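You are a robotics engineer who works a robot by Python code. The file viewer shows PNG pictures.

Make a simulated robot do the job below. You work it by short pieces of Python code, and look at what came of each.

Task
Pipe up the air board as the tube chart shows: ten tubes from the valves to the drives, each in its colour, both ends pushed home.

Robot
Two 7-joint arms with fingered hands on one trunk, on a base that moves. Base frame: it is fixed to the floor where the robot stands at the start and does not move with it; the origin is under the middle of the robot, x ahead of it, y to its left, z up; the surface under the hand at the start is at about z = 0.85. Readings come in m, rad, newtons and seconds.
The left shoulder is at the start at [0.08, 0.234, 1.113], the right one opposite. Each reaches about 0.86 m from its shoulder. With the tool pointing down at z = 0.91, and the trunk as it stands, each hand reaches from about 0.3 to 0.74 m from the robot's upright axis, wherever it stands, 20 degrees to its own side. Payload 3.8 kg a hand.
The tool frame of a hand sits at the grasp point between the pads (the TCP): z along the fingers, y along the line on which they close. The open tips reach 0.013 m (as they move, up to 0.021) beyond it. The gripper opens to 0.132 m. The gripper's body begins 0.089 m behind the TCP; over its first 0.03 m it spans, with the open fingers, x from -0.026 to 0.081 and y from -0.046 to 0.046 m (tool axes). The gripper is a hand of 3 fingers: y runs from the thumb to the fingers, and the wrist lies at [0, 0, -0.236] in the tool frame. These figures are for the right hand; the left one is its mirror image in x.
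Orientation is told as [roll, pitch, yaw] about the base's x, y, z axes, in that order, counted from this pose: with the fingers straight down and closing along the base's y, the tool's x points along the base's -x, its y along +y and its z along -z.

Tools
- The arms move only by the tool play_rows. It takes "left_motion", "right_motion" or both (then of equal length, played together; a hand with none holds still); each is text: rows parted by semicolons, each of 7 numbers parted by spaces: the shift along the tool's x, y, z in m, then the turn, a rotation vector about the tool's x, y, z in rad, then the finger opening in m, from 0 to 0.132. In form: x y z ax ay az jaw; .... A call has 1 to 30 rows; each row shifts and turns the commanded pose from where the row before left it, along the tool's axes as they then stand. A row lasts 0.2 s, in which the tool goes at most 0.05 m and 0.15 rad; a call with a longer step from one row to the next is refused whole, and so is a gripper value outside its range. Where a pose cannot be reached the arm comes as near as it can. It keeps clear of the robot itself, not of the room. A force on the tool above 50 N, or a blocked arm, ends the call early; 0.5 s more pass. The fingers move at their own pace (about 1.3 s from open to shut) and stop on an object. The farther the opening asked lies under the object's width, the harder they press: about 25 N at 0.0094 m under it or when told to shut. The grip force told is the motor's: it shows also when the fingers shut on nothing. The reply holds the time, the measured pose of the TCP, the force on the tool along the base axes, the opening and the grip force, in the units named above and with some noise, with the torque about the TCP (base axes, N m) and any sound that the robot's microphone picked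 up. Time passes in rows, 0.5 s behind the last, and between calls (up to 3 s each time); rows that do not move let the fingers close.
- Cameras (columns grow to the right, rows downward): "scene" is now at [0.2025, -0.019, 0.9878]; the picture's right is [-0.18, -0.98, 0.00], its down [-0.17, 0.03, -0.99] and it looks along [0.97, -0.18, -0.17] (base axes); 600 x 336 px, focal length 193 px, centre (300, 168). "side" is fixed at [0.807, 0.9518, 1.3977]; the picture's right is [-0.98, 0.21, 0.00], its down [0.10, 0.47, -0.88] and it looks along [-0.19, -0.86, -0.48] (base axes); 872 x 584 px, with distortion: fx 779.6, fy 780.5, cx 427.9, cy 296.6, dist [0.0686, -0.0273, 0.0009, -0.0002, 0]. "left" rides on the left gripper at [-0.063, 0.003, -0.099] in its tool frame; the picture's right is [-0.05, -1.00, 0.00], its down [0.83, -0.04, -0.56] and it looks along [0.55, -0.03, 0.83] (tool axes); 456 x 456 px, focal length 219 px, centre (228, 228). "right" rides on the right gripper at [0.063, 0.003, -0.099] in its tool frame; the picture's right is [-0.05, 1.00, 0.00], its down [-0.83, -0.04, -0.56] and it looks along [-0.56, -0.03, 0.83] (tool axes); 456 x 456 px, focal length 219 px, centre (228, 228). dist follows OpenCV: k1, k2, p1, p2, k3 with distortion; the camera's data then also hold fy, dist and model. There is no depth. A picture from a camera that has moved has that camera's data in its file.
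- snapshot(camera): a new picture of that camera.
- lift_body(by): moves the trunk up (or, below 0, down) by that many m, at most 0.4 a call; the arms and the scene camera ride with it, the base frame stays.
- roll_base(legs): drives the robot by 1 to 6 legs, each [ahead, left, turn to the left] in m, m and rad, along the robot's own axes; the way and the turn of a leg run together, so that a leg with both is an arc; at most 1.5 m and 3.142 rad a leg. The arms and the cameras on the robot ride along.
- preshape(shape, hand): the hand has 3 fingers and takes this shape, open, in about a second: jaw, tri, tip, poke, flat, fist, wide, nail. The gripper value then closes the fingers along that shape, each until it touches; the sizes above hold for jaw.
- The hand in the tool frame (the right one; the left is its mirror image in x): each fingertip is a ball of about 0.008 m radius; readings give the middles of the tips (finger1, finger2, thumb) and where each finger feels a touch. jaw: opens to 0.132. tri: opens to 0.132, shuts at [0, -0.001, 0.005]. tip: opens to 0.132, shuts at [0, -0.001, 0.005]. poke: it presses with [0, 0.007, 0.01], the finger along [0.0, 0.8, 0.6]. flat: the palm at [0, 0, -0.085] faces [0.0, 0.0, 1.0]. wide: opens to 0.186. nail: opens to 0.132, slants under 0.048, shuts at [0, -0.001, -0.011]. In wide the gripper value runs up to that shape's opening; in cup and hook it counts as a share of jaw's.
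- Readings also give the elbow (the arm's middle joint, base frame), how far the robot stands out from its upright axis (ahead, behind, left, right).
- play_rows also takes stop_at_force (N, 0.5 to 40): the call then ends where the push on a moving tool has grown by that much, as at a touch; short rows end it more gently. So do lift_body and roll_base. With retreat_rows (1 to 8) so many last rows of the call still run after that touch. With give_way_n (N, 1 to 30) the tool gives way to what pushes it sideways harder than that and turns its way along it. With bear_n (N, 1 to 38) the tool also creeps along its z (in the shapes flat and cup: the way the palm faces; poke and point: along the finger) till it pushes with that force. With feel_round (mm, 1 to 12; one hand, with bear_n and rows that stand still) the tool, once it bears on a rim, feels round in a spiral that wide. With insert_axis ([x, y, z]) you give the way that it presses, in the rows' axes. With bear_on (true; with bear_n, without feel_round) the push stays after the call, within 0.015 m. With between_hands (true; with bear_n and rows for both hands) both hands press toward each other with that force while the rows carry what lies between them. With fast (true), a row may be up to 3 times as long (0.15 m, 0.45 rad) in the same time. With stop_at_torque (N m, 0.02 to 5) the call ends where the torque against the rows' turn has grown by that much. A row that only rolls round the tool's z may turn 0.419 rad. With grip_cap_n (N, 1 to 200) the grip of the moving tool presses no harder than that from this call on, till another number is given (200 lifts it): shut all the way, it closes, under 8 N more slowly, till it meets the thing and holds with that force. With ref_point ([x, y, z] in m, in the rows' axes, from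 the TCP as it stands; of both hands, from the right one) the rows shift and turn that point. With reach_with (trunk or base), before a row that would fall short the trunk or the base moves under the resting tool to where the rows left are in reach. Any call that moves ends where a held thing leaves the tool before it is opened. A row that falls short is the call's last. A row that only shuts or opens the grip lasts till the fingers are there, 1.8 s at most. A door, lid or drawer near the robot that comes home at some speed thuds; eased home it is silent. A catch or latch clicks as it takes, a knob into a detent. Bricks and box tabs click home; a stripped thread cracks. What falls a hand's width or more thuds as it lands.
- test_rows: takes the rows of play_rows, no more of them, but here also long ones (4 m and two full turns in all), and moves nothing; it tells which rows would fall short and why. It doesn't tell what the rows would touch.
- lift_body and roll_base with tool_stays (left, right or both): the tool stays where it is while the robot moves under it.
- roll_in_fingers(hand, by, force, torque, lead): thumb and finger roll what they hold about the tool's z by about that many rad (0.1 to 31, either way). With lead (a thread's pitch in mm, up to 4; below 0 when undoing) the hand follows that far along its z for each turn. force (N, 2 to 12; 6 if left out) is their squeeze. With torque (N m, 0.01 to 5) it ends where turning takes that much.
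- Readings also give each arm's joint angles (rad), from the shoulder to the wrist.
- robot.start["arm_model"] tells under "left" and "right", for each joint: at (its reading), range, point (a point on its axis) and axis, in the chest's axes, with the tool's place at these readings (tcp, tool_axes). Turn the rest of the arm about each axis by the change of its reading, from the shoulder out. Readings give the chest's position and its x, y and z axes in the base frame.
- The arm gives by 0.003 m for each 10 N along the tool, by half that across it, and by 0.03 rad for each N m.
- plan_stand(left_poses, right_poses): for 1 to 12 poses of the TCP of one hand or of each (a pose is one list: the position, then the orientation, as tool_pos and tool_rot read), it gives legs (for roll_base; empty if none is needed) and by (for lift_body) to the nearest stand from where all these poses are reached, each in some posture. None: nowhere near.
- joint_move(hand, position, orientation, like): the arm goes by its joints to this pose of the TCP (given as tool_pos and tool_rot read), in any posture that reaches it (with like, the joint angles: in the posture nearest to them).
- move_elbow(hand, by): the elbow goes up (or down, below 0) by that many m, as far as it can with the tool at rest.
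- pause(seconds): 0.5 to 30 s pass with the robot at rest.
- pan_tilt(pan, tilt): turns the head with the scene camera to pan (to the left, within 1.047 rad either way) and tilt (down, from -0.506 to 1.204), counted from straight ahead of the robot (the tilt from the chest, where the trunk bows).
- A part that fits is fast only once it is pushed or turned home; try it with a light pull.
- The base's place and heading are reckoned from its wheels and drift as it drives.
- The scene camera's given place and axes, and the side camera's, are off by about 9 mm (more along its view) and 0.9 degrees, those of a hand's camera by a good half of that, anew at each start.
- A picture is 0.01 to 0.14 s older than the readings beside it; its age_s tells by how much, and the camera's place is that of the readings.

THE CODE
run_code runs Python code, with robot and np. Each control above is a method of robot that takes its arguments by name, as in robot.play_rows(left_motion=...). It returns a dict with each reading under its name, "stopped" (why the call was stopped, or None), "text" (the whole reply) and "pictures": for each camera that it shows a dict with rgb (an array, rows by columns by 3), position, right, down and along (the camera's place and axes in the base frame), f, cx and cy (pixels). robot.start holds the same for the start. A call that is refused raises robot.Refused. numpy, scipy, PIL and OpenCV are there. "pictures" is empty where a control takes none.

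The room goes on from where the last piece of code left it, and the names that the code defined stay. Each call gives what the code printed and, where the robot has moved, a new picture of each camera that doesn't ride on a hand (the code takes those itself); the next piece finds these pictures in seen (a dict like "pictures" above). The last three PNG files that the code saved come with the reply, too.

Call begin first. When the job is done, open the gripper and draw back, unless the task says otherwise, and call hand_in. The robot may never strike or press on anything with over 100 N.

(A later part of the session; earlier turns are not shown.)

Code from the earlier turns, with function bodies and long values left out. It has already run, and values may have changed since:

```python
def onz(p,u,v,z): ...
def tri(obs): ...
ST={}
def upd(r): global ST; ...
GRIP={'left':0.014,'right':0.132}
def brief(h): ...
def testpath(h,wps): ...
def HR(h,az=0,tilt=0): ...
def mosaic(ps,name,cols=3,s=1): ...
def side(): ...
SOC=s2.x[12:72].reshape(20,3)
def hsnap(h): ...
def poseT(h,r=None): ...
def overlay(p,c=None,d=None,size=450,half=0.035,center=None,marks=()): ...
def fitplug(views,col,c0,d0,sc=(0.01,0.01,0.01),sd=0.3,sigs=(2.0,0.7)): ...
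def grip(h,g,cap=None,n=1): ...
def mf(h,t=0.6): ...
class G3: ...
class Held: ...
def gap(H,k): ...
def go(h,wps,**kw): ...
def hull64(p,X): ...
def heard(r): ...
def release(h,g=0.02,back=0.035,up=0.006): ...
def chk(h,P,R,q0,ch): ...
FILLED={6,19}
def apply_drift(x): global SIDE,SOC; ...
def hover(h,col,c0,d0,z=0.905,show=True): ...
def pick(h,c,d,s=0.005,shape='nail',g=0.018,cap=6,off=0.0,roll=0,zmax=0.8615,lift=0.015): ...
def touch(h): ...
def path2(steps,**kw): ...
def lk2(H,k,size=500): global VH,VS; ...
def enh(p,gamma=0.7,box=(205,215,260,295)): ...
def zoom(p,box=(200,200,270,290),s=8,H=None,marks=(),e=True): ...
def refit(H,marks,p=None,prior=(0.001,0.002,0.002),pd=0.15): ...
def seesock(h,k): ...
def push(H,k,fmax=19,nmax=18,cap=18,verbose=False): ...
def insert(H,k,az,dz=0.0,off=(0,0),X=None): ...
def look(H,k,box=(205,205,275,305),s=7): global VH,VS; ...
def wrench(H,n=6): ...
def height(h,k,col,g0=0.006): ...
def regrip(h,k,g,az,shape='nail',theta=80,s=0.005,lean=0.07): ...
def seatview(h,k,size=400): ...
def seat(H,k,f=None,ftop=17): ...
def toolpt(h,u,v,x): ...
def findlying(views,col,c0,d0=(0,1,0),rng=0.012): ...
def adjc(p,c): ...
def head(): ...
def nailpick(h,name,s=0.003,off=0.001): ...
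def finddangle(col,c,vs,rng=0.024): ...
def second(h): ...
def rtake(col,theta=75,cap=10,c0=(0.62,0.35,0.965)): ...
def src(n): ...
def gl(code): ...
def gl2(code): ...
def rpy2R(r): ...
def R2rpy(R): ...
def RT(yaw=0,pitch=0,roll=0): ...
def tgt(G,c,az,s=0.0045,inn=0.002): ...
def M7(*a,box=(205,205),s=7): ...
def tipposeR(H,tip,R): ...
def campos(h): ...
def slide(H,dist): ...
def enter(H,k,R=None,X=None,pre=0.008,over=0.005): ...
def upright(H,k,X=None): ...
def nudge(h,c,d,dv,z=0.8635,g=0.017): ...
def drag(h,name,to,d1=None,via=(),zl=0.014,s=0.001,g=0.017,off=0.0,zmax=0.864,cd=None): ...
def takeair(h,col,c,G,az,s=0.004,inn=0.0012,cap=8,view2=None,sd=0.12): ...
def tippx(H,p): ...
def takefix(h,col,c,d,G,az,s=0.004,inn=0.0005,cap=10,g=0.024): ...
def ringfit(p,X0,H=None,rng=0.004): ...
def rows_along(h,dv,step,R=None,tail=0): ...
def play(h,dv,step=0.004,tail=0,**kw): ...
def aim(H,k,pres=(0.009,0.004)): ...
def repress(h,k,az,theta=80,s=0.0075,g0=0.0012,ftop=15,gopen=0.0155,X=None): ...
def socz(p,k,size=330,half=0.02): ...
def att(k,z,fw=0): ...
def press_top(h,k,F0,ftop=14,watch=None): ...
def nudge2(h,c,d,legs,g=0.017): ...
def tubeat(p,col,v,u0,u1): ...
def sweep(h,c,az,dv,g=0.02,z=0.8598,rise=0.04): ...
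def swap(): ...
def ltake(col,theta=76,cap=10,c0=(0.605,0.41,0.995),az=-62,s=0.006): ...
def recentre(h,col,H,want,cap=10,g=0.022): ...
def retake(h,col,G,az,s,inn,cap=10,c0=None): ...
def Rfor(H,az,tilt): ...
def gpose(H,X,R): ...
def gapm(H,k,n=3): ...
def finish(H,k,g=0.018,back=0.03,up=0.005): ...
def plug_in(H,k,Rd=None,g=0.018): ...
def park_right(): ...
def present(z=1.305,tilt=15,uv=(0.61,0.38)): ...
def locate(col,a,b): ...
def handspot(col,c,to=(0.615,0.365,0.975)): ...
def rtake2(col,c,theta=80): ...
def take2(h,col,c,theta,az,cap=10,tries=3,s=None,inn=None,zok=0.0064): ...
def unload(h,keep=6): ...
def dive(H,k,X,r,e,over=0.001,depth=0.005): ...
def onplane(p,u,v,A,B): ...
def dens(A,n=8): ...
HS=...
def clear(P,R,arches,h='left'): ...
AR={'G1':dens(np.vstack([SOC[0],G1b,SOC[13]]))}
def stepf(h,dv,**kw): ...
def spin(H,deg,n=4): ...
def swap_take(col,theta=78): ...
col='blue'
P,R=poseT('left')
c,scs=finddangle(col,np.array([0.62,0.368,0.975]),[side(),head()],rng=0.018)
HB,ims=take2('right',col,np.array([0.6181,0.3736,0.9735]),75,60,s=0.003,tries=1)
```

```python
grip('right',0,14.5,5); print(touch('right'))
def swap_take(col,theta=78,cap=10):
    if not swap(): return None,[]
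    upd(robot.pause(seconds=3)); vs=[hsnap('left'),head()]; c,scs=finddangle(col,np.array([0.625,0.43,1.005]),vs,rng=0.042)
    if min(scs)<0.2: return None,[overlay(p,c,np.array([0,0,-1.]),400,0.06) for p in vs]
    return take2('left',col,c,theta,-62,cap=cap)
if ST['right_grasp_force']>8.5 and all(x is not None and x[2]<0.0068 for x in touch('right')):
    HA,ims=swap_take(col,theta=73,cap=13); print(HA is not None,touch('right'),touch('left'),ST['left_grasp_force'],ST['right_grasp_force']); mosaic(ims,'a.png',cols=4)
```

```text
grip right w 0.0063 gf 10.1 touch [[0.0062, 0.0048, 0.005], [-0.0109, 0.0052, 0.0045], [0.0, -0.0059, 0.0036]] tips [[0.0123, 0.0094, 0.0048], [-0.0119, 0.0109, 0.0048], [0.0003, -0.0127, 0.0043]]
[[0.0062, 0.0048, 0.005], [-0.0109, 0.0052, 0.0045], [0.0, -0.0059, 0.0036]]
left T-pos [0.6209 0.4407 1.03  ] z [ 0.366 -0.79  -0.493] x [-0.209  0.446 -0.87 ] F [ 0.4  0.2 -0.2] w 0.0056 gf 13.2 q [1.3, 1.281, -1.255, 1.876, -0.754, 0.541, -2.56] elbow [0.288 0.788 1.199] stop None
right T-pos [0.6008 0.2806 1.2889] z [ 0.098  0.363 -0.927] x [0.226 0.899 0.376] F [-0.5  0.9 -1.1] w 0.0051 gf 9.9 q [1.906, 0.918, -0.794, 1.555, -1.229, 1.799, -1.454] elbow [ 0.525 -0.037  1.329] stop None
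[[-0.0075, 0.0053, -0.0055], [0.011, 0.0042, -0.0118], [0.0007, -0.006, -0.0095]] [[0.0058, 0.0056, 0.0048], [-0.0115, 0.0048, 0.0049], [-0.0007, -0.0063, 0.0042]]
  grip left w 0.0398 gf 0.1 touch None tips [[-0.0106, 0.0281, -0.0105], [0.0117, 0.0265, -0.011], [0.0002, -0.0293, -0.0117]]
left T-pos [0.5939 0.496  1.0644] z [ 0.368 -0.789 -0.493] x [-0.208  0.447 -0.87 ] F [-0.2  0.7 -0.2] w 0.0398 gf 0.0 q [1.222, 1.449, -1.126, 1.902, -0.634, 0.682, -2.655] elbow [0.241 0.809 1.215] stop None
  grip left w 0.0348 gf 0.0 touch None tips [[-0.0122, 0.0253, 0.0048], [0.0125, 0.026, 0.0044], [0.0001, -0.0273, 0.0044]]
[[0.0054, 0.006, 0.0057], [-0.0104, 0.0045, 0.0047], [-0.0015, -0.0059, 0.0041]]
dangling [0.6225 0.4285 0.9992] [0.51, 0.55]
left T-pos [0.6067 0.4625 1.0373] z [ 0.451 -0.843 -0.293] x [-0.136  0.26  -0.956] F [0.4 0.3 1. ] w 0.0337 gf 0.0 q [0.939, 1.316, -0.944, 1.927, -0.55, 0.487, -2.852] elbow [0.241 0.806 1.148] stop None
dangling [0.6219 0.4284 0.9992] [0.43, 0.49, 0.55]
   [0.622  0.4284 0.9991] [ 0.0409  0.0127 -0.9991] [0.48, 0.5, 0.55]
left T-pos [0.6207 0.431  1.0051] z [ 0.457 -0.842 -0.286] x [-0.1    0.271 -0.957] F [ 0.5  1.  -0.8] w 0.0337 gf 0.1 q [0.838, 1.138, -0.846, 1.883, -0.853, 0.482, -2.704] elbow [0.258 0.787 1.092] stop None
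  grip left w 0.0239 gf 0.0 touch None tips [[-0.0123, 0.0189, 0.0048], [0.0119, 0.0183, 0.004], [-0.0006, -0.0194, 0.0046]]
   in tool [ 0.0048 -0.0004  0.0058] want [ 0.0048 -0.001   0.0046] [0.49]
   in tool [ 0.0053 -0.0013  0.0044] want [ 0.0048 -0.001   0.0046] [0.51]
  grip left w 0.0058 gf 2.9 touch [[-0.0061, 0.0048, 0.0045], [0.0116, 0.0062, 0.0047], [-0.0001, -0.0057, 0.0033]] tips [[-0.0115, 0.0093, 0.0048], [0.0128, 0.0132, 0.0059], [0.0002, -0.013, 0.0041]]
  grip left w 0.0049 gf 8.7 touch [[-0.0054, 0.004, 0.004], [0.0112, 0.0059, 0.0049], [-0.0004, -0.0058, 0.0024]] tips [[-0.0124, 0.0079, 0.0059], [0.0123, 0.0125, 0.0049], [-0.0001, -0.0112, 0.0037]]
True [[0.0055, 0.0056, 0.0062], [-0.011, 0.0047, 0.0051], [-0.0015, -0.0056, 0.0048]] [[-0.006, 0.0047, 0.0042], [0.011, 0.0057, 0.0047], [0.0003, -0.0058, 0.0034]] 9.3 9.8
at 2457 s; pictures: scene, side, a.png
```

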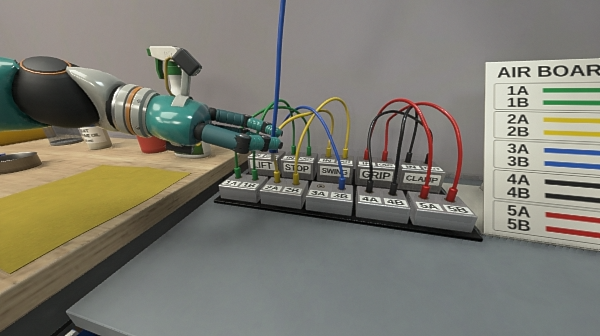

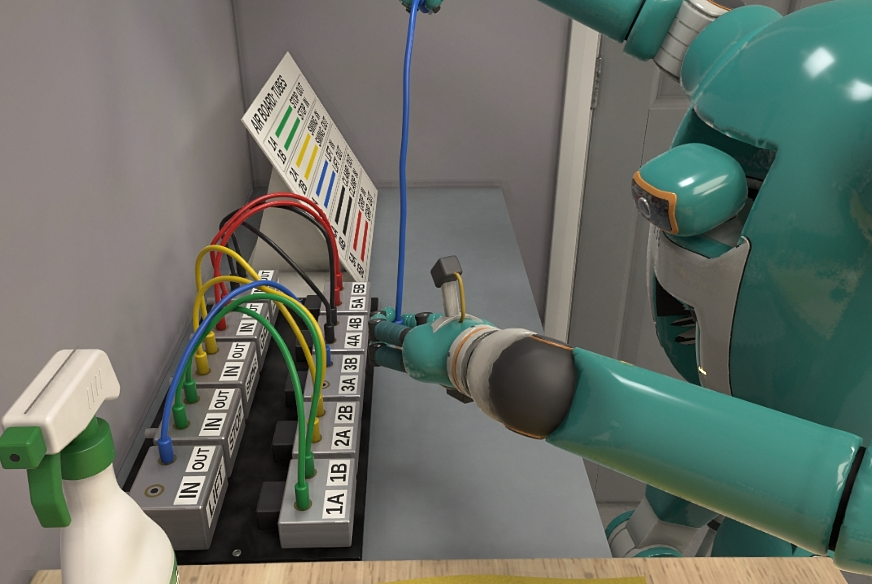

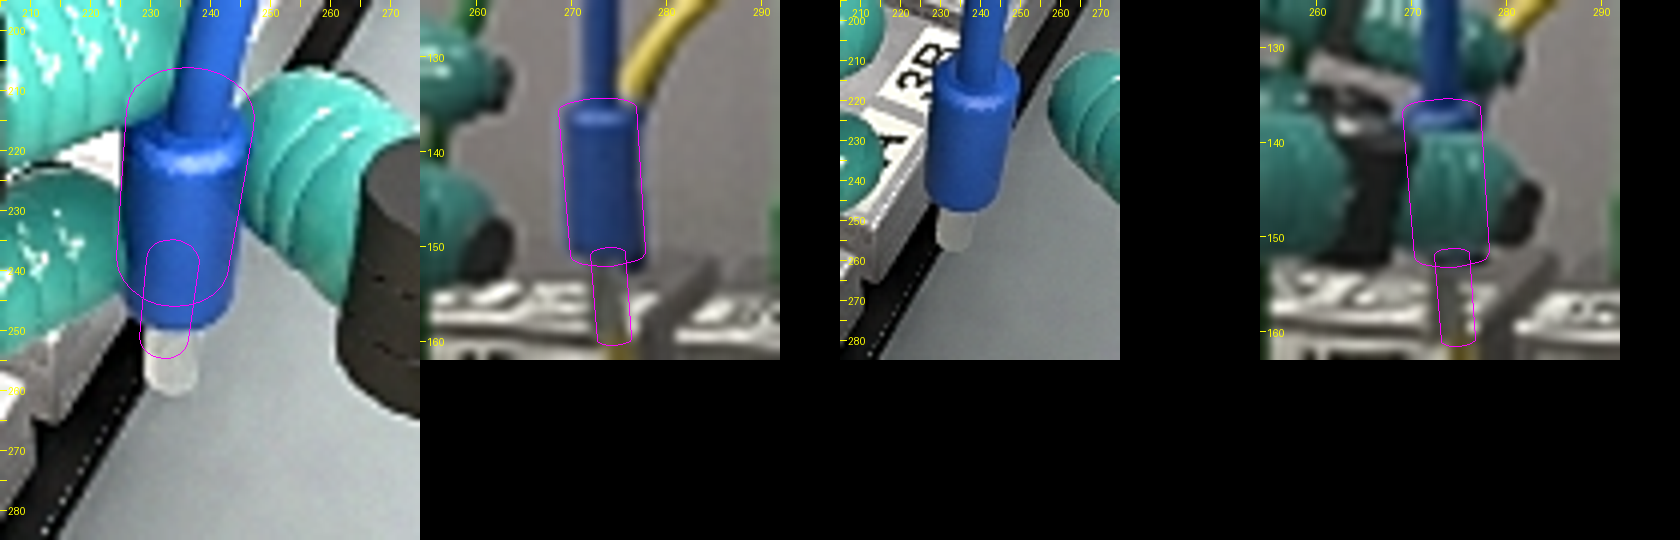

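```python
refit(HA,M7(('s',124,140),('s',247,135),('s',122,290),('s',234,295),('s',178,331),('p',143,365),('p',198,365),('p',170,396),box=(205,195),s=6))
HS=np.vstack([HS[:15],[[0.042,0,-0.112,0.012],[0.042,0,-0.138,0.012]]])
s_=side()
AR['B2']=dens(np.vstack([SOC[11]]+[onplane(s_,u,v,SOC[11],SOC[5]) for u,v in [(165,440),(168,390),(185,340),(215,302),(255,283)]])); print(AR['B2'][::8])
k=10
for az in (-26,-30,-34):
    Rd=Rfor(HA,az,68); a=np.array([np.cos(np.radians(az)),np.sin(np.radians(az)),0]); l=np.array([-a[1],a[0],0])
    wps=[(np.array([0.64,0.52,1.085]),HR('left',-56,66)),(np.array([0.72,0.585,1.09]),HR('left',-40,66)),tipposeR(HA,SOC[k]-a*0.025+l*0.008+[0,0,0.09],Rd),tipposeR(HA,SOC[k]-a*0.02+l*0.006+[0,0,0.03],Rd),tipposeR(HA,SOC[k]-a*0.008+[0,0,0.015],Rd),tipposeR(HA,SOC[k]-a*0.003+[0,0,-0.017],Rd)]
    print(az,testpath('left',wps).split('\n')[0][:200],Rd@HA.d)
    for P,R in wps: print('   ',P,clear(P,R,AR))
    print(chk('left',*wps[-1],ST['left_joint angles'],None))
```

```text
held c [ 0.0057 -0.      0.0045] d [ 0.9848 -0.0292  0.1714] res [ 0.5 -0.  -0.8 -0.8 -0.2 -0.6 -0.9 -0.7  0.4  0.4  1.2  0.5 -0.1]
[[0.8362 0.5184 0.9104]
 [0.8354 0.5172 0.9324]
 [0.8285 0.5067 0.9812]
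 [0.8138 0.4843 1.0207]
 [0.7919 0.4511 1.042 ]
 [0.7633 0.4075 1.0394]]
-26 every row is in reach [-0.1889  0.0921 -0.9777]
    [0.64  0.52  1.085] {'G1': (89, 2), 'G2': (82, 2), 'B2': (161, 3), 'bot': 165, 'wall': 241, 'bench': 160}
    [0.72  0.585 1.09 ] {'G1': (81, 5), 'G2': (80, 5), 'B2': (153, 5), 'bot': 78, 'wall': 168, 'bench': 155}
    [0.8194 0.5768 1.0337] {'G1': (37, 4), 'G2': (51, 4), 'B2': (65, 5), 'bot': 50, 'wall': 75, 'bench': 105}
    [0.8231 0.5728 0.9737] {'G1': (26, 6), 'G2': (54, 7), 'B2': (44, 5), 'bot': 52, 'wall': 71, 'bench': 45}
    [0.8312 0.5622 0.9587] {'G1': (18, 7), 'G2': (48, 7), 'B2': (29, 5), 'bot': 60, 'wall': 63, 'bench': 30}
    [0.8357 0.56   0.9267] {'G1': (14, 9), 'G2': (48, 9), 'B2': (22, 5), 'bot': 60, 'wall': 59, 'bench': -2}
OK [ 1.14  0.86 -1.18  1.17 -1.02  0.17 -2.38][0.36 0.72 1.1 ]
-30 every row is in reach [-0.182   0.1051 -0.9777]
    [0.64  0.52  1.085] {'G1': (89, 2), 'G2': (82, 2), 'B2': (161, 3), 'bot': 165, 'wall': 241, 'bench': 160}
    [0.72  0.585 1.09 ] {'G1': (81, 5), 'G2': (80, 5), 'B2': (153, 5), 'bot': 78, 'wall': 168, 'bench': 155}
    [0.8206 0.5779 1.0337] {'G1': (41, 4), 'G2': (55, 4), 'B2': (68, 5), 'bot': 42, 'wall': 72, 'bench': 105}
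    [0.8239 0.5736 0.9737] {'G1': (31, 6), 'G2': (60, 6), 'B2': (46, 5), 'bot': 44, 'wall': 69, 'bench': 45}
    [0.8313 0.5624 0.9587] {'G1': (24, 7), 'G2': (54, 7), 'B2': (31, 5), 'bot': 53, 'wall': 61, 'bench': 30}
    [0.8357 0.5599 0.9267] {'G1': (21, 9), 'G2': (55, 7), 'B2': (24, 5), 'bot': 54, 'wall': 57, 'bench': -2}
OK [ 1.08  0.81 -1.02  1.09 -0.97  0.32 -2.57][0.36 0.72 1.08]
-34 every row is in reach [-0.1742  0.1175 -0.9777]
    [0.64  0.52  1.085] {'G1': (89, 2), 'G2': (82, 2), 'B2': (161, 3), 'bot': 165, 'wall': 241, 'bench': 160}
    [0.72  0.585 1.09 ] {'G1': (81, 5), 'G2': (80, 5), 'B2': (153, 5), 'bot': 78, 'wall': 168, 'bench': 155}
    [0.8219 0.5788 1.0337] {'G1': (45, 4), 'G2': (60, 4), 'B2': (70, 5), 'bot': 33, 'wall': 69, 'bench': 105}
    [0.8249 0.5744 0.9737] {'G1': (37, 6), 'G2': (65, 6), 'B2': (48, 5), 'bot': 37, 'wall': 66, 'bench': 45}
    [0.8315 0.5627 0.9587] {'G1': (30, 7), 'G2': (60, 7), 'B2': (33, 5), 'bot': 46, 'wall': 59, 'bench': 30}
    [0.8356 0.5599 0.9267] {'G1': (28, 9), 'G2': (61, 7), 'B2': (26, 5), 'bot': 48, 'wall': 55, 'bench': -2}
OK [ 1.03  0.74 -0.82  1.   -1.06  0.51 -2.65][0.36 0.7  1.06]
at 2457 s; pictures: scene, side
```

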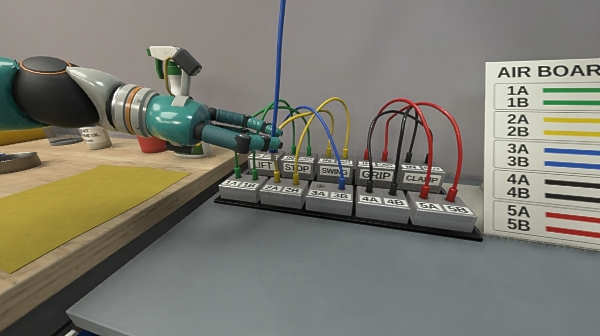

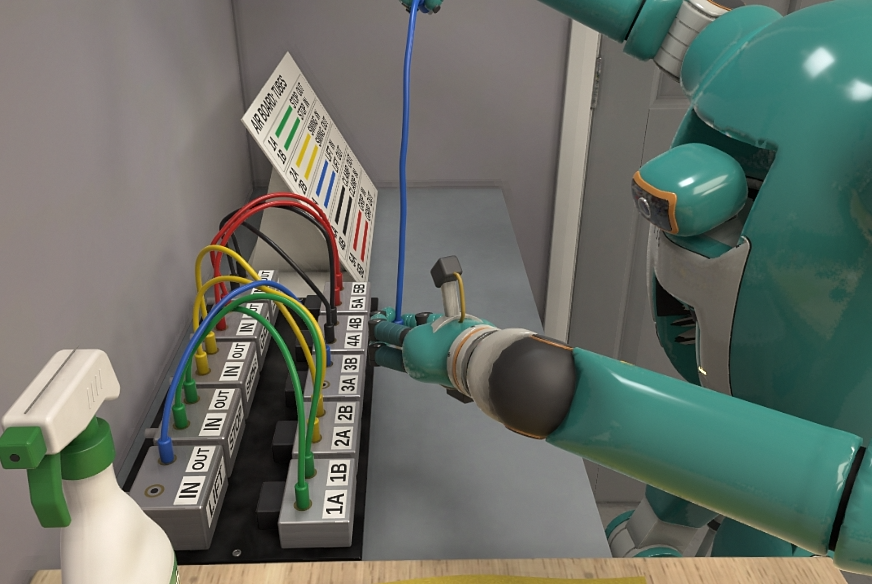

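```python
k=10; az=-29; Rd=Rfor(HA,az,68); a=np.array([np.cos(np.radians(az)),np.sin(np.radians(az)),0]); l=np.array([-a[1],a[0],0])
r=path2([(([0.64,0.52,1.085],HR('left',-56,66)),([0.62,0.35,1.245],HR('right',60,12))),
         (([0.72,0.585,1.09],HR('left',-40,66)),([0.645,0.42,1.205],HR('right',45,8))),
         (tipposeR(HA,SOC[k]-a*0.025+l*0.008+[0,0,0.09],Rd),([0.668,0.455,1.16],HR('right',32,5))),
         (tipposeR(HA,SOC[k]-a*0.02+l*0.006+[0,0,0.03],Rd),([0.675,0.465,1.13],HR('right',28,5))),
         (tipposeR(HA,SOC[k]-a*0.008+[0,0,0.015],Rd),([0.675,0.465,1.125],HR('right',28,5)))],step=0.015,astep=0.07)
upd(robot.pause(seconds=0.6)); look(HA,k)
```

```text
left T-pos [0.8325 0.5618 0.9589] z [ 0.812 -0.45  -0.371] x [-0.312  0.204 -0.928] F [ 0.6  0.6 -0.6] w 0.0047 gf 8.8 q [1.126, 0.885, -1.051, 1.194, -1.115, 0.293, -2.342] elbow [0.352 0.73  1.101] stop None
right T-pos [0.6753 0.4656 1.1244] z [ 0.075  0.041 -0.996] x [0.883 0.461 0.085] F [ 0.3  0.4 -0.2] w 0.0049 gf 10.4 q [2.054, 0.115, -1.26, 0.515, -1.426, 1.707, -1.009] elbow [0.489 0.221 1.292] stop None
[[-0.0067, 0.0051, 0.0037], [0.0109, 0.0058, 0.0038], [0.0011, -0.0062, 0.0017]] [[0.0054, 0.006, 0.0059], [-0.0107, 0.0054, 0.0045], [-0.0011, -0.0067, 0.0039]]
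[[-0.0056, 0.0046, 0.0041], [0.0114, 0.0062, 0.004], [0.0015, -0.0044, 0.0024]]
at 2467 s; pictures: scene, side, a.png
```

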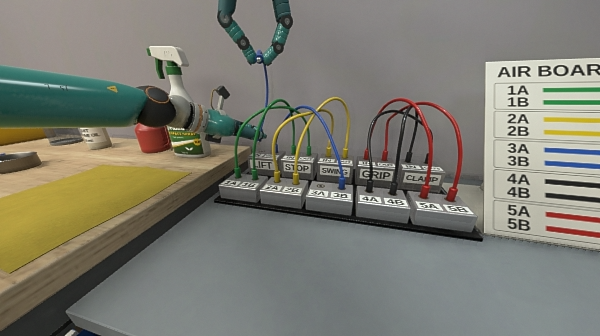

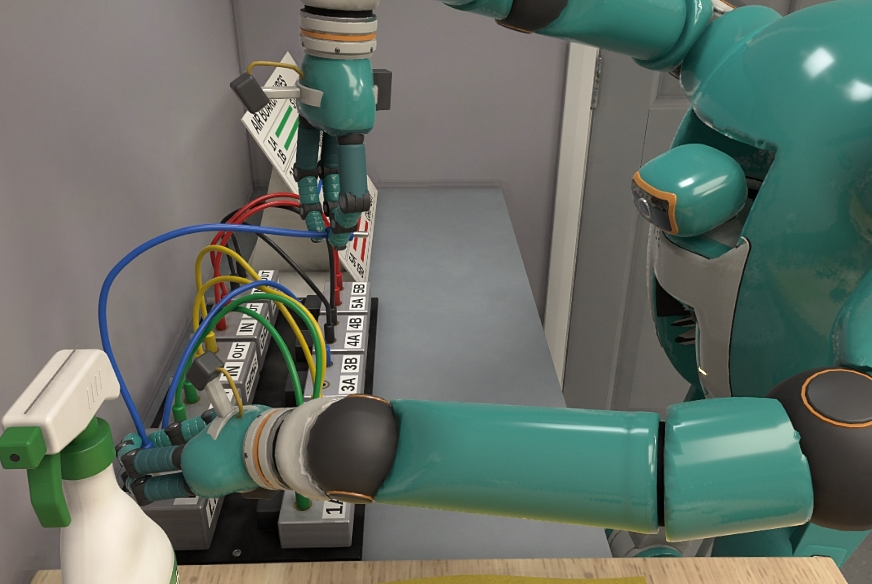

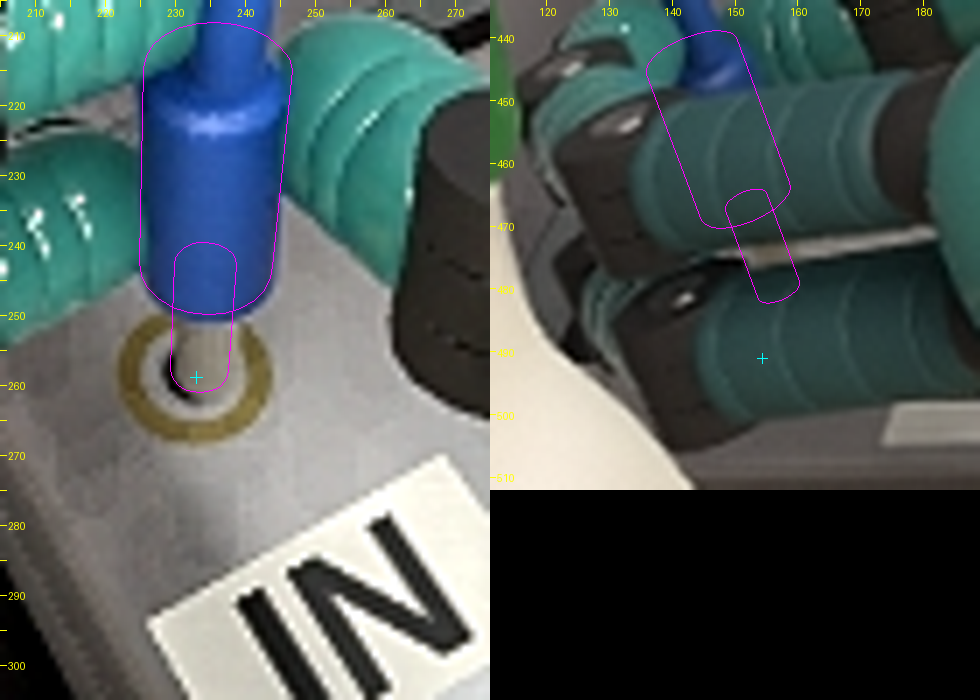

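```python
refit(HA,M7(('s',143,110),('s',283,110),('s',146,280),('s',278,280),('s',212,322),('p',176,350),('p',236,350),('p',203,393)))
push.__defaults__=(19,18,25,False); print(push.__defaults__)
def seat(H,k,f=None,ftop=17):
    h=H.h; log=[]
    f,_=stepf(h,[0,0,0],grip_cap_n=25)
    for i in range(12):
        if f[2]>ftop-1: break
        f,hd=stepf(h,np.r_[np.clip(f[:2]*0.0003,-0.001,0.001),-min(0.0025,(ftop-f[2])*0.0005)]); log.append('%.1f:%.0f%s'%(gap(H,k)*1000,f[2],hd or ''))
        if not touch(h): break
    print('  seat',' '.join(log),touch(h),ST[h+'_grasp_force']); return f
ok,ims=plug_in(HA,10,g=0.017); print(ok,FILLED,touch('right'),brief('left')); p=hsnap('left'); mosaic(ims+[socz(p,10,420)],'a.png',cols=4)
```

```text
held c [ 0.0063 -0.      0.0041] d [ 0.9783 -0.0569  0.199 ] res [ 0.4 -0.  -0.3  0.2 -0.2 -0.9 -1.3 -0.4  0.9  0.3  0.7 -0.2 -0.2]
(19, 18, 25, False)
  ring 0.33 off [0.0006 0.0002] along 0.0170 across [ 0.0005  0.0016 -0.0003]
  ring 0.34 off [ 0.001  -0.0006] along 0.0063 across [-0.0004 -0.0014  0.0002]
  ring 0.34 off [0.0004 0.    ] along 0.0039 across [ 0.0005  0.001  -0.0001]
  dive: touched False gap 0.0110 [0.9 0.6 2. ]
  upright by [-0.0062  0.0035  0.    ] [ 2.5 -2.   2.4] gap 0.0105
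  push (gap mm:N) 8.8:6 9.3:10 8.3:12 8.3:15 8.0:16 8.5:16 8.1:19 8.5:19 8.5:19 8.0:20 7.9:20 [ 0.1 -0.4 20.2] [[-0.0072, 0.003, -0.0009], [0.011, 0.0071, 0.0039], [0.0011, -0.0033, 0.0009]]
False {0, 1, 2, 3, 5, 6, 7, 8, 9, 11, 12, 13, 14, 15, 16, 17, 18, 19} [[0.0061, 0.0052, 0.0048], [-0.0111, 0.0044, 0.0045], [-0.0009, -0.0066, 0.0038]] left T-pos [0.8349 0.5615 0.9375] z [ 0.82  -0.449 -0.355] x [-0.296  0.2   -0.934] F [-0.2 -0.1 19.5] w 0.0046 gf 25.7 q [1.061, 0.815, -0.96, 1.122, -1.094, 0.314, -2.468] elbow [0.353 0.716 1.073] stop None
at 2485 s; pictures: scene, side, a.png
```

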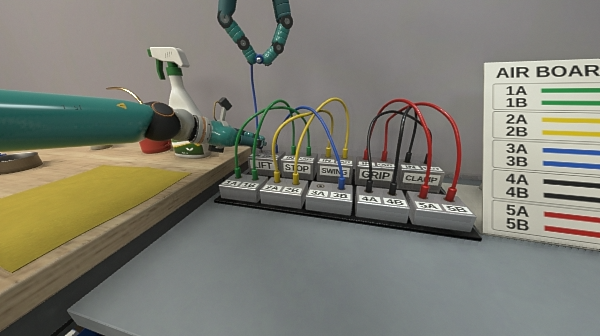

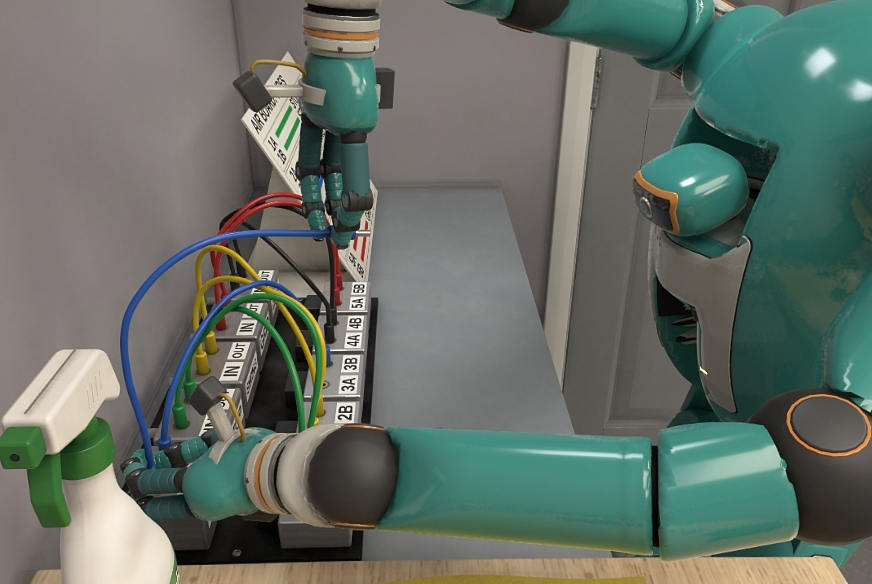

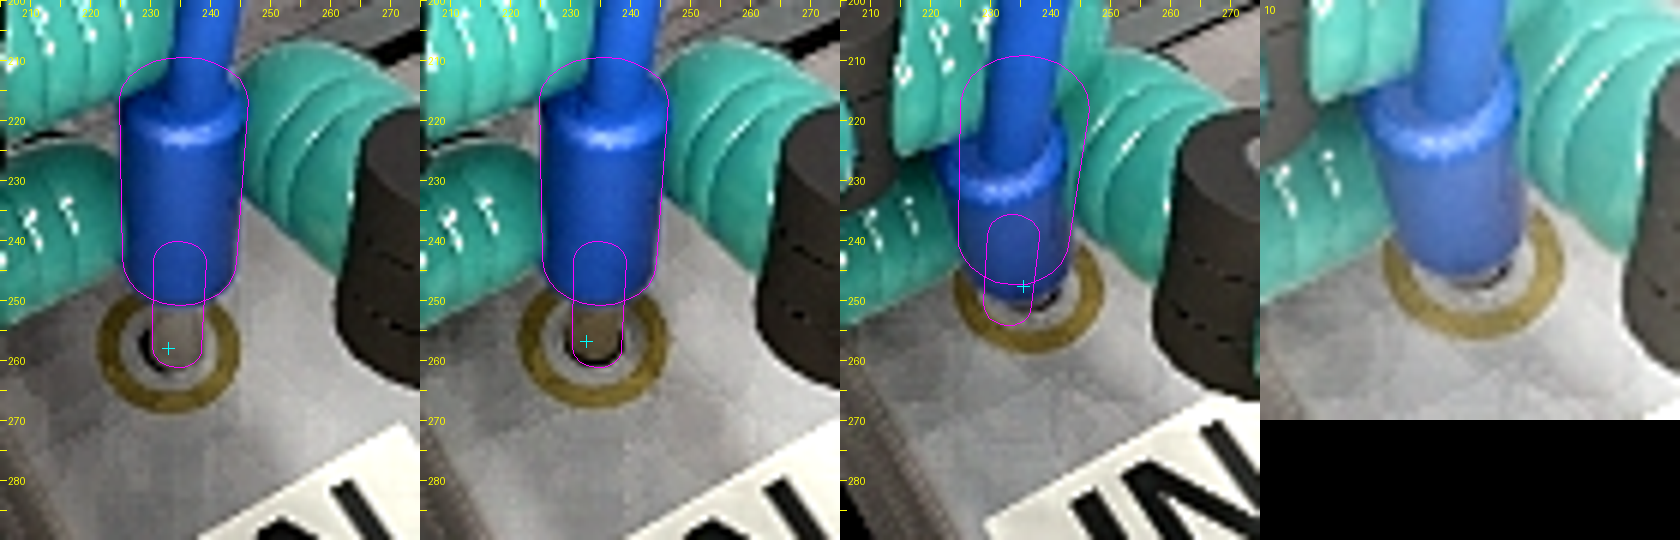

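```python
push.__defaults__=(19,18,17,False)
def seat(H,k,f=None,ftop=17):
    h=H.h; log=[]
    f,_=stepf(h,[0,0,0],grip_cap_n=19)
    for i in range(12):
        if f[2]>ftop-1: break
        f,hd=stepf(h,np.r_[np.clip(f[:2]*0.0003,-0.001,0.001),-min(0.0025,(ftop-f[2])*0.0005)]); log.append('%.1f:%.0f%s'%(gap(H,k)*1000,f[2],hd or ''))
        if not touch(h): break
    print('  seat',' '.join(log),touch(h),ST[h+'_grasp_force']); return f
f,_=stepf('left',[0,0,0.0015],grip_cap_n=14); unload('left',keep=3); print(touch('left'),gap(HA,10))
grip('left',0.017,200,3); upd(robot.pause(seconds=0.5)); p=hsnap('left'); h_=head(); s_=side()
c,d,scs=fitplug([p],'blue',SOC[10]+[0,0,0.021],np.array([0,0,-1.]),sc=(0.003,0.003,0.003),sd=0.15,sigs=(1.2,0.7)); print(c-SOC[10],d,scs)
mosaic([zoom(p,(205,200,275,290),6,H=HA,marks=[SOC[10]]),overlay(p,c,d,420,0.025),overlay(s_,c,d,420,0.03),overlay(h_,c,d,420,0.03)],'a.png',cols=4); print(touch('right'))
```

```text
unloaded to [ 1.7 -0.6  4.9]
[[-0.0059, 0.0033, -0.0012], [0.0126, 0.0071, 0.003], [0.0023, -0.0036, -0.0001]] 0.0066056870681256985
  grip left w 0.0173 gf 0.1 touch None tips [[-0.0121, 0.0152, 0.0054], [0.0115, 0.0159, 0.0054], [-0.0006, -0.018, 0.0048]]
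[0.0011 0.0005 0.0221] [ 0.0239 -0.107  -0.994 ] [0.55]
[[0.006, 0.0051, 0.0057], [-0.0113, 0.0054, 0.0053], [-0.0005, -0.0062, 0.0038]]
at 2494 s; pictures: scene, side, a.png
```

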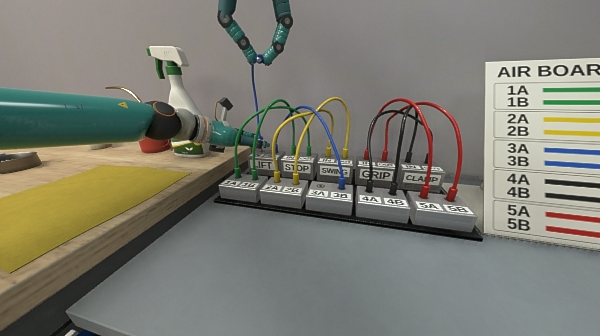

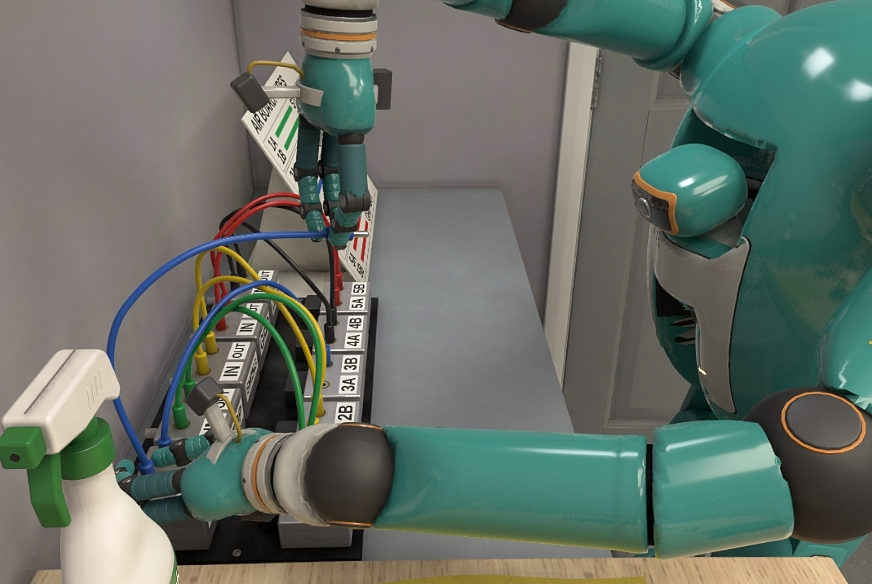

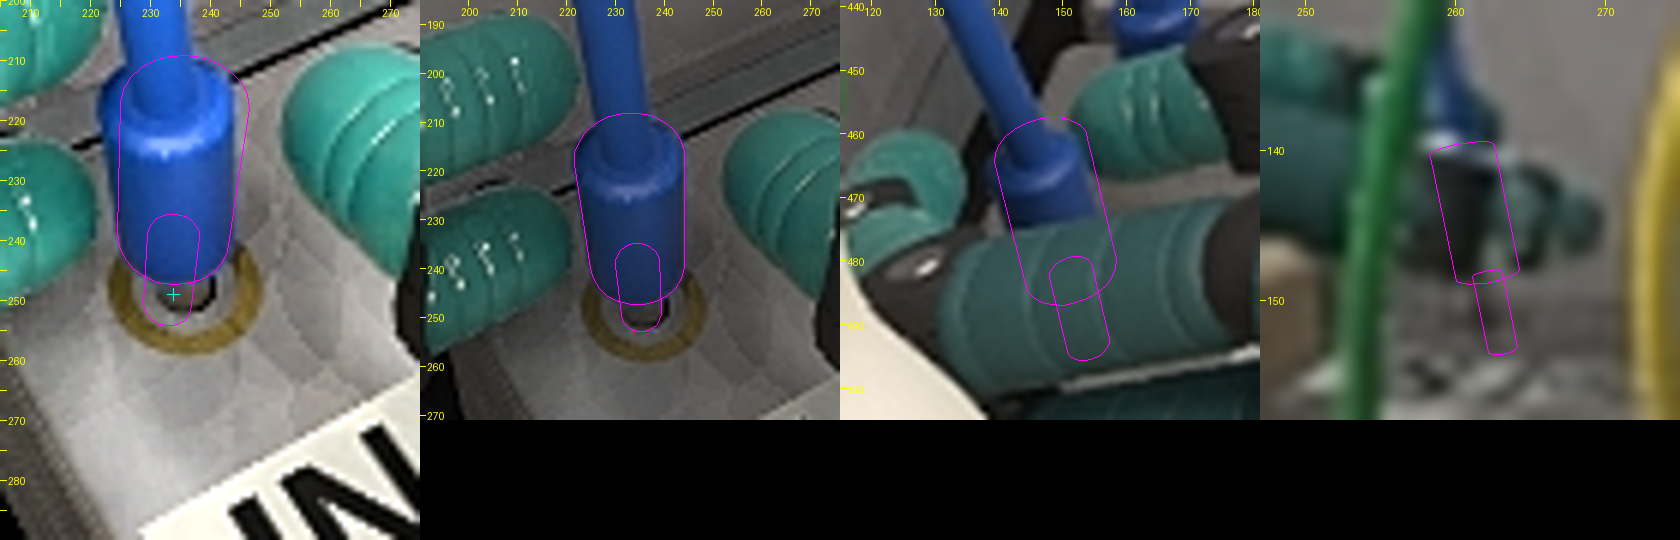

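```python
T,res_=tri([(p,232.7,217.3),(s_,145.7,464.8)]); X=onz(p,236.0,247.9,SOC[10][2]); print(T-X,res_,X-SOC[10])
Pn,Rn=poseT('left'); dd=(X-T)/np.linalg.norm(X-T); cc=T+dd*0.011; print('centre in tool',Rn.T@(cc-Pn),'d',Rn.T@dd,dd)
mosaic([zoom(s_,(125,440,175,495),9),zoom(p,(210,200,260,265),8)],'a.png')
```

```text
[0.0027 0.0023 0.0307] [array([0.1212, 0.4642]), array([-0.2593, -0.162 ])] [ 0.0001 -0.0017  0.    ]
centre in tool [0.0042 0.0006 0.0018] d [ 0.9353 -0.1357  0.3269] [-0.0875 -0.0735 -0.9934]
at 2494 s; pictures: a.png
```

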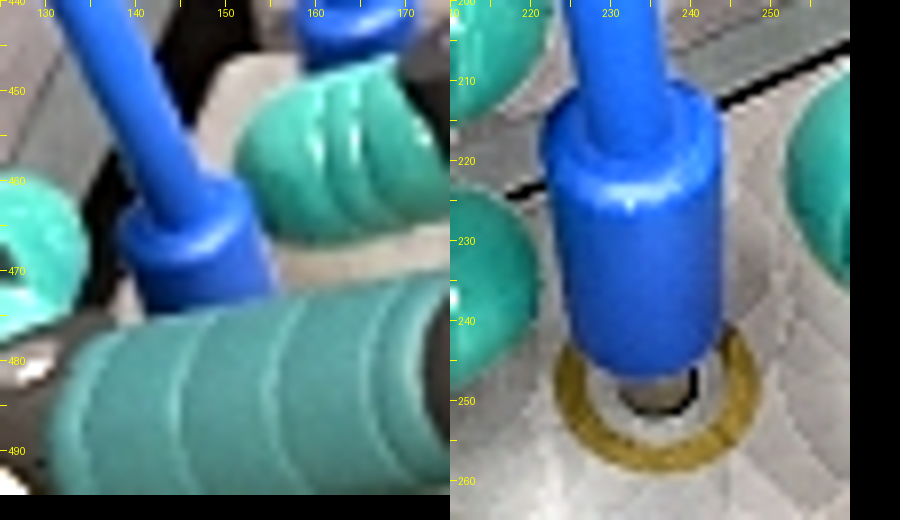

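```python
az=-27; a=np.array([np.cos(np.radians(az)),np.sin(np.radians(az)),0]); l=np.array([-a[1],a[0],0])
G=G3('left',73); s=0.0062; HA=Held('left',G.M+G.d*s+[0,0.0005,0],G.d)
P,R=HA.pose(X+l*0.0018+a*0.0012+[0,0,0.0197],az)
print(clear(P+[0,0,-0.009],R,AR),testpath('left',[(P,R),(P+[0,0,-0.012],R)]).split('\n')[0])
r=go('left',[(P,R)],step=0.002,astep=0.025); upd(robot.pause(seconds=0.6)); p1=hsnap('left'); Pn,Rn=poseT('left')
print('err',Pn-P,'centre in tool',Rn.T@(cc-Pn),'want',HA.M)
grip('left',0,5,4); p2=hsnap('left'); print(mf('left'),touch('right'))
mosaic([zoom(q,(205,200,275,290),6,H=HA,marks=[X]) for q in (p1,p2)],'a.png')
```

```text
{'G1': (16, 9), 'G2': (51, 7), 'B2': (26, 5), 'bot': 57, 'wall': 62, 'bench': -11} every row is in reach
left T-pos [0.8327 0.5612 0.9334] z [ 0.852 -0.431 -0.296] x [-0.263  0.137 -0.955] F [0.  0.3 0.8] w 0.0173 gf 0.1 q [0.995, 0.806, -0.908, 1.168, -1.086, 0.239, -2.487] elbow [0.344 0.719 1.059] stop None
err [-0.0007 -0.0005 -0.004 ] centre in tool [0.002  0.0005 0.0052] want [ 0.0059 -0.0005  0.0063]
  grip left w 0.0091 gf 5.0 touch [[-0.0105, 0.0063, 0.0042], [0.0121, 0.0062, 0.006], [0.0003, -0.0058, 0.0053]] tips [[-0.0121, 0.0122, 0.0049], [0.0121, 0.0119, 0.0051], [-0.0005, -0.013, 0.0038]]
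[0.1604 0.3091 0.15  ] [[0.0057, 0.0057, 0.005], [-0.0107, 0.0044, 0.0049], [-0.0006, -0.0061, 0.0043]]
at 2500 s; pictures: scene, side, a.png
```

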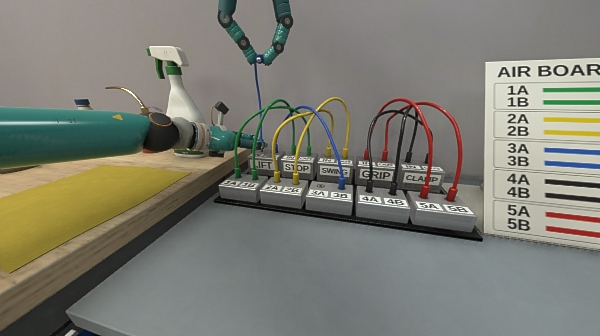

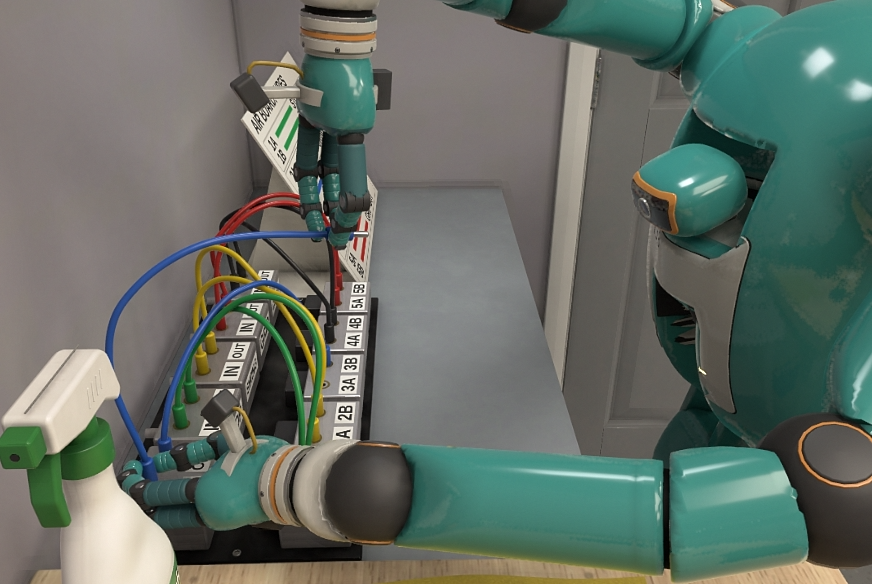

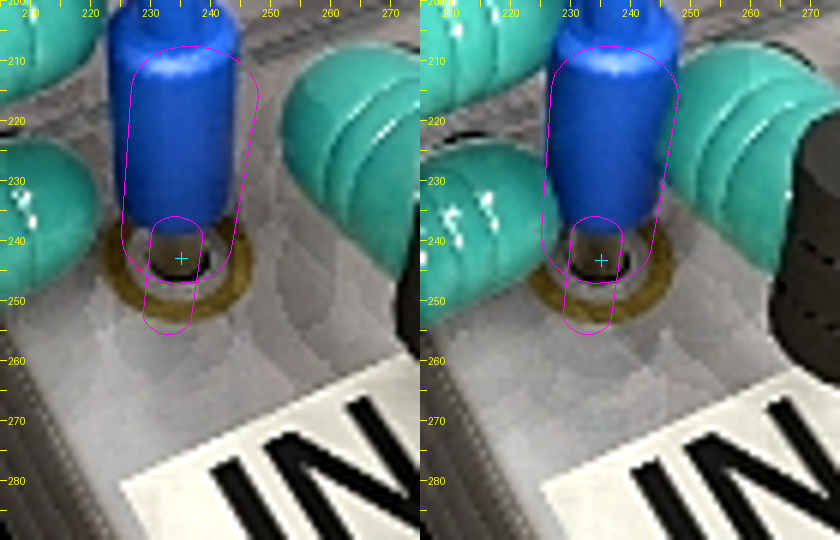

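```python
grip('left',0.016,200,3); play('left',np.array([0,0,0.0052])-l*0.0005,0.002,tail=3); Pn,Rn=poseT('left'); print('err',Pn-P,'centre in tool',Rn.T@(cc-Pn),'want',HA.M)
p1=hsnap('left'); grip('left',0,5,4); grip('left',0,9,3); p2=hsnap('left'); t=touch('left'); print(mf('left'))
ims=[zoom(q,(205,200,275,290),6,H=HA,marks=[X]) for q in (p1,p2)]
if t and all(x is not None and 0.002<x[2]<0.0082 for x in t):
    ok,f=push(HA,10,cap=15); ims.append(zoom(hsnap('left'),(205,200,275,290),6,H=HA,marks=[X])); print(ok,brief('left'))
mosaic(ims,'a.png')
```

```text
grip left w 0.0149 gf 0.1 touch None tips [[-0.013, 0.0156, 0.0061], [0.012, 0.0143, 0.0052], [0.0004, -0.0164, 0.0045]]
err [-0.002  -0.0002  0.0009] centre in tool [0.0063 0.0009 0.0079] want [ 0.0059 -0.0005  0.0063]
  grip left w 0.0042 gf 5.4 touch [[-0.0071, 0.0064, 0.0058], [0.0101, 0.0061, 0.0067], [0.0001, -0.0044, 0.0064]] tips [[-0.0123, 0.0104, 0.0055], [0.0118, 0.0121, 0.0053], [0.0, -0.0116, 0.0051]]
  grip left w 0.0046 gf 9.0 touch [[-0.0063, 0.0073, 0.0063], [0.011, 0.0059, 0.0065], [-0.0003, -0.0051, 0.0064]] tips [[-0.0123, 0.0104, 0.0055], [0.0121, 0.0121, 0.0052], [0.0003, -0.0112, 0.0037]]
[0.3196 0.5261 1.39  ]
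  push (gap mm:N) 8.4:3 7.8:6 6.9:9 6.2:10 3.9:11 3.6:13 3.8:17 1.5:15 0.5:14 0.1:16 0.0:17 -0.5:19 0.2:20 0.0:20 -0.0:20 [ 1.1  0.  19.6] [[-0.0084, 0.0071, 0.006], [0.0145, 0.0084, 0.011], [0.0001, -0.005, 0.0061]]
False left T-pos [0.829  0.5637 0.9297] z [ 0.858 -0.435 -0.273] x [-0.239  0.133 -0.962] F [ 1.5  0.4 19.1] w 0.0043 gf 15.5 q [0.944, 0.773, -0.824, 1.152, -1.075, 0.265, -2.576] elbow [0.336 0.714 1.044] stop None
at 2521 s; pictures: scene, side, a.png
```

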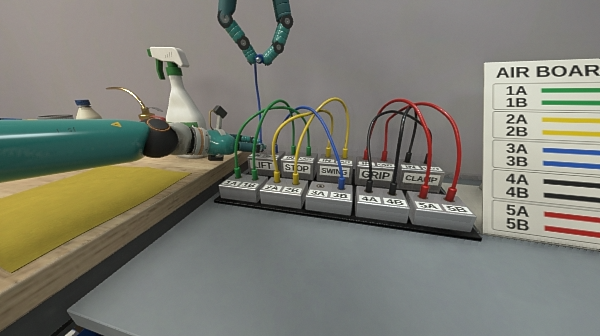

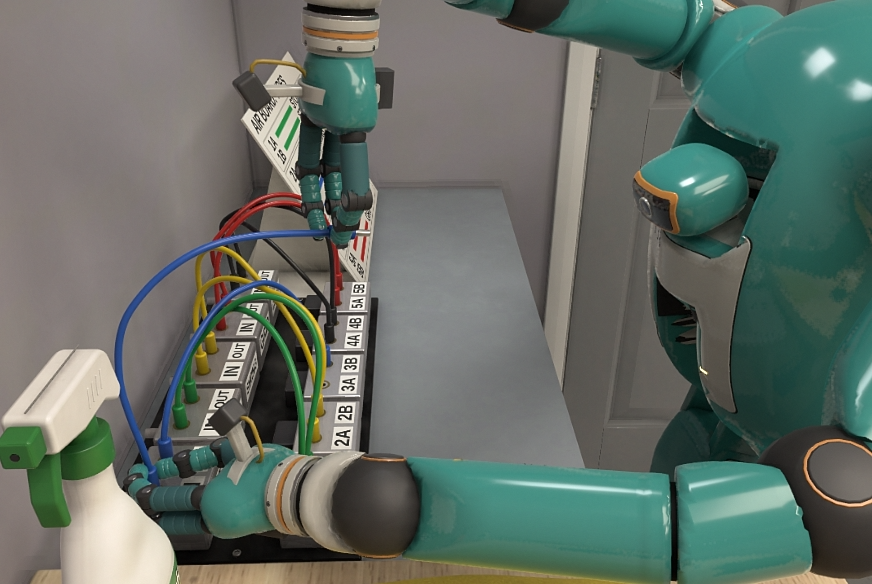

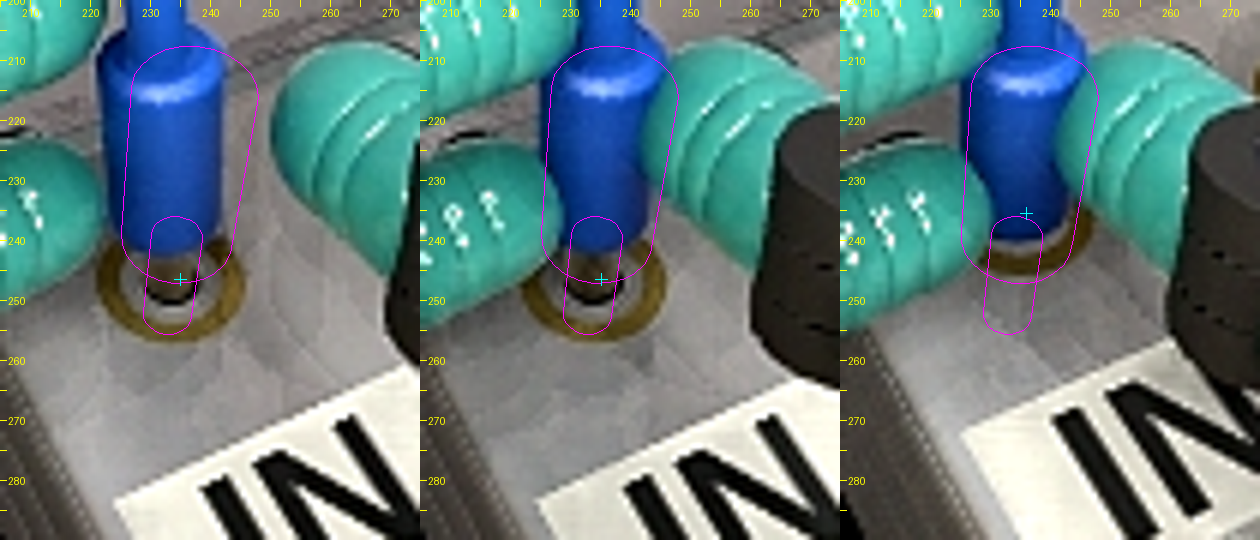

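```python
unload('left',keep=4); release('left',0.017,0.018,0.005); upd(robot.pause(seconds=0.5)); p0=hsnap('left')
X2,sc=ringfit(p0,SOC[10],HA); print(X2-SOC[10],sc)
ims=repress('left',10,-27,theta=73,X=X2 if sc>0.08 else X,ftop=17,gopen=0.017,g0=0.002)
p=hsnap('left'); mosaic([socz(p0,10,420)]+ims+[socz(p,10,420)],'a.png',cols=3); print(touch('right'))
```

```text
unloaded to [ 1.1 -0.   8.7]
left T-pos [0.8119 0.571  0.9329] z [ 0.85  -0.433 -0.3  ] x [-0.265  0.139 -0.954] F [-0.1  0.3  1.3] w 0.0172 gf 0.2 q [0.956, 0.873, -0.913, 1.258, -1.1, 0.22, -2.45] elbow [0.326 0.732 1.06 ] stop None
[0.0006 0.     0.    ] 0.11614210954112511
left T-pos [0.8143 0.5731 0.9386] z [ 0.849 -0.438 -0.294] x [-0.263  0.132 -0.956] F [ 0.2 -0.4  0.2] w 0.0183 gf 0.1 q [0.958, 0.871, -0.895, 1.251, -1.093, 0.236, -2.457] elbow [0.327 0.734 1.061] stop None
[] [-0.0007 -0.     -0.0004] tips z [0.9429 0.9203 0.9326]
  grip left w 0.0056 gf 5.9 touch [None, [0.0112, 0.0042, 0.005], [0.0006, -0.0074, 0.0038]] tips [[-0.0127, 0.0054, 0.006], [0.012, 0.0112, 0.0042], [-0.0002, -0.0142, 0.0038]]
  seat 1.6:3 1.0:8 -0.8:9['heard: snap'] -1.1:10 -1.4:14 -1.2:16 -1.7:16 -1.7:16 [[-0.0062, 0.0012, 0.0056], [0.0111, 0.0052, 0.0042], [0.0005, -0.0067, 0.0035]] 19.2
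tips z [0.9393 0.9165 0.9282]
  unloaded to [1.  0.7 7.8]
left T-pos [0.8065 0.5762 0.9362] z [ 0.856 -0.431 -0.285] x [-0.256  0.126 -0.958] F [0.2 0.1 0.2] w 0.0184 gf 0.1 q [0.93, 0.892, -0.89, 1.293, -1.108, 0.209, -2.44] elbow [0.315 0.74  1.058] stop None
[[0.0066, 0.0059, 0.0049], [-0.0107, 0.0053, 0.0056], [-0.0014, -0.0063, 0.0048]]
at 2551 s; pictures: scene, side, a.png
```

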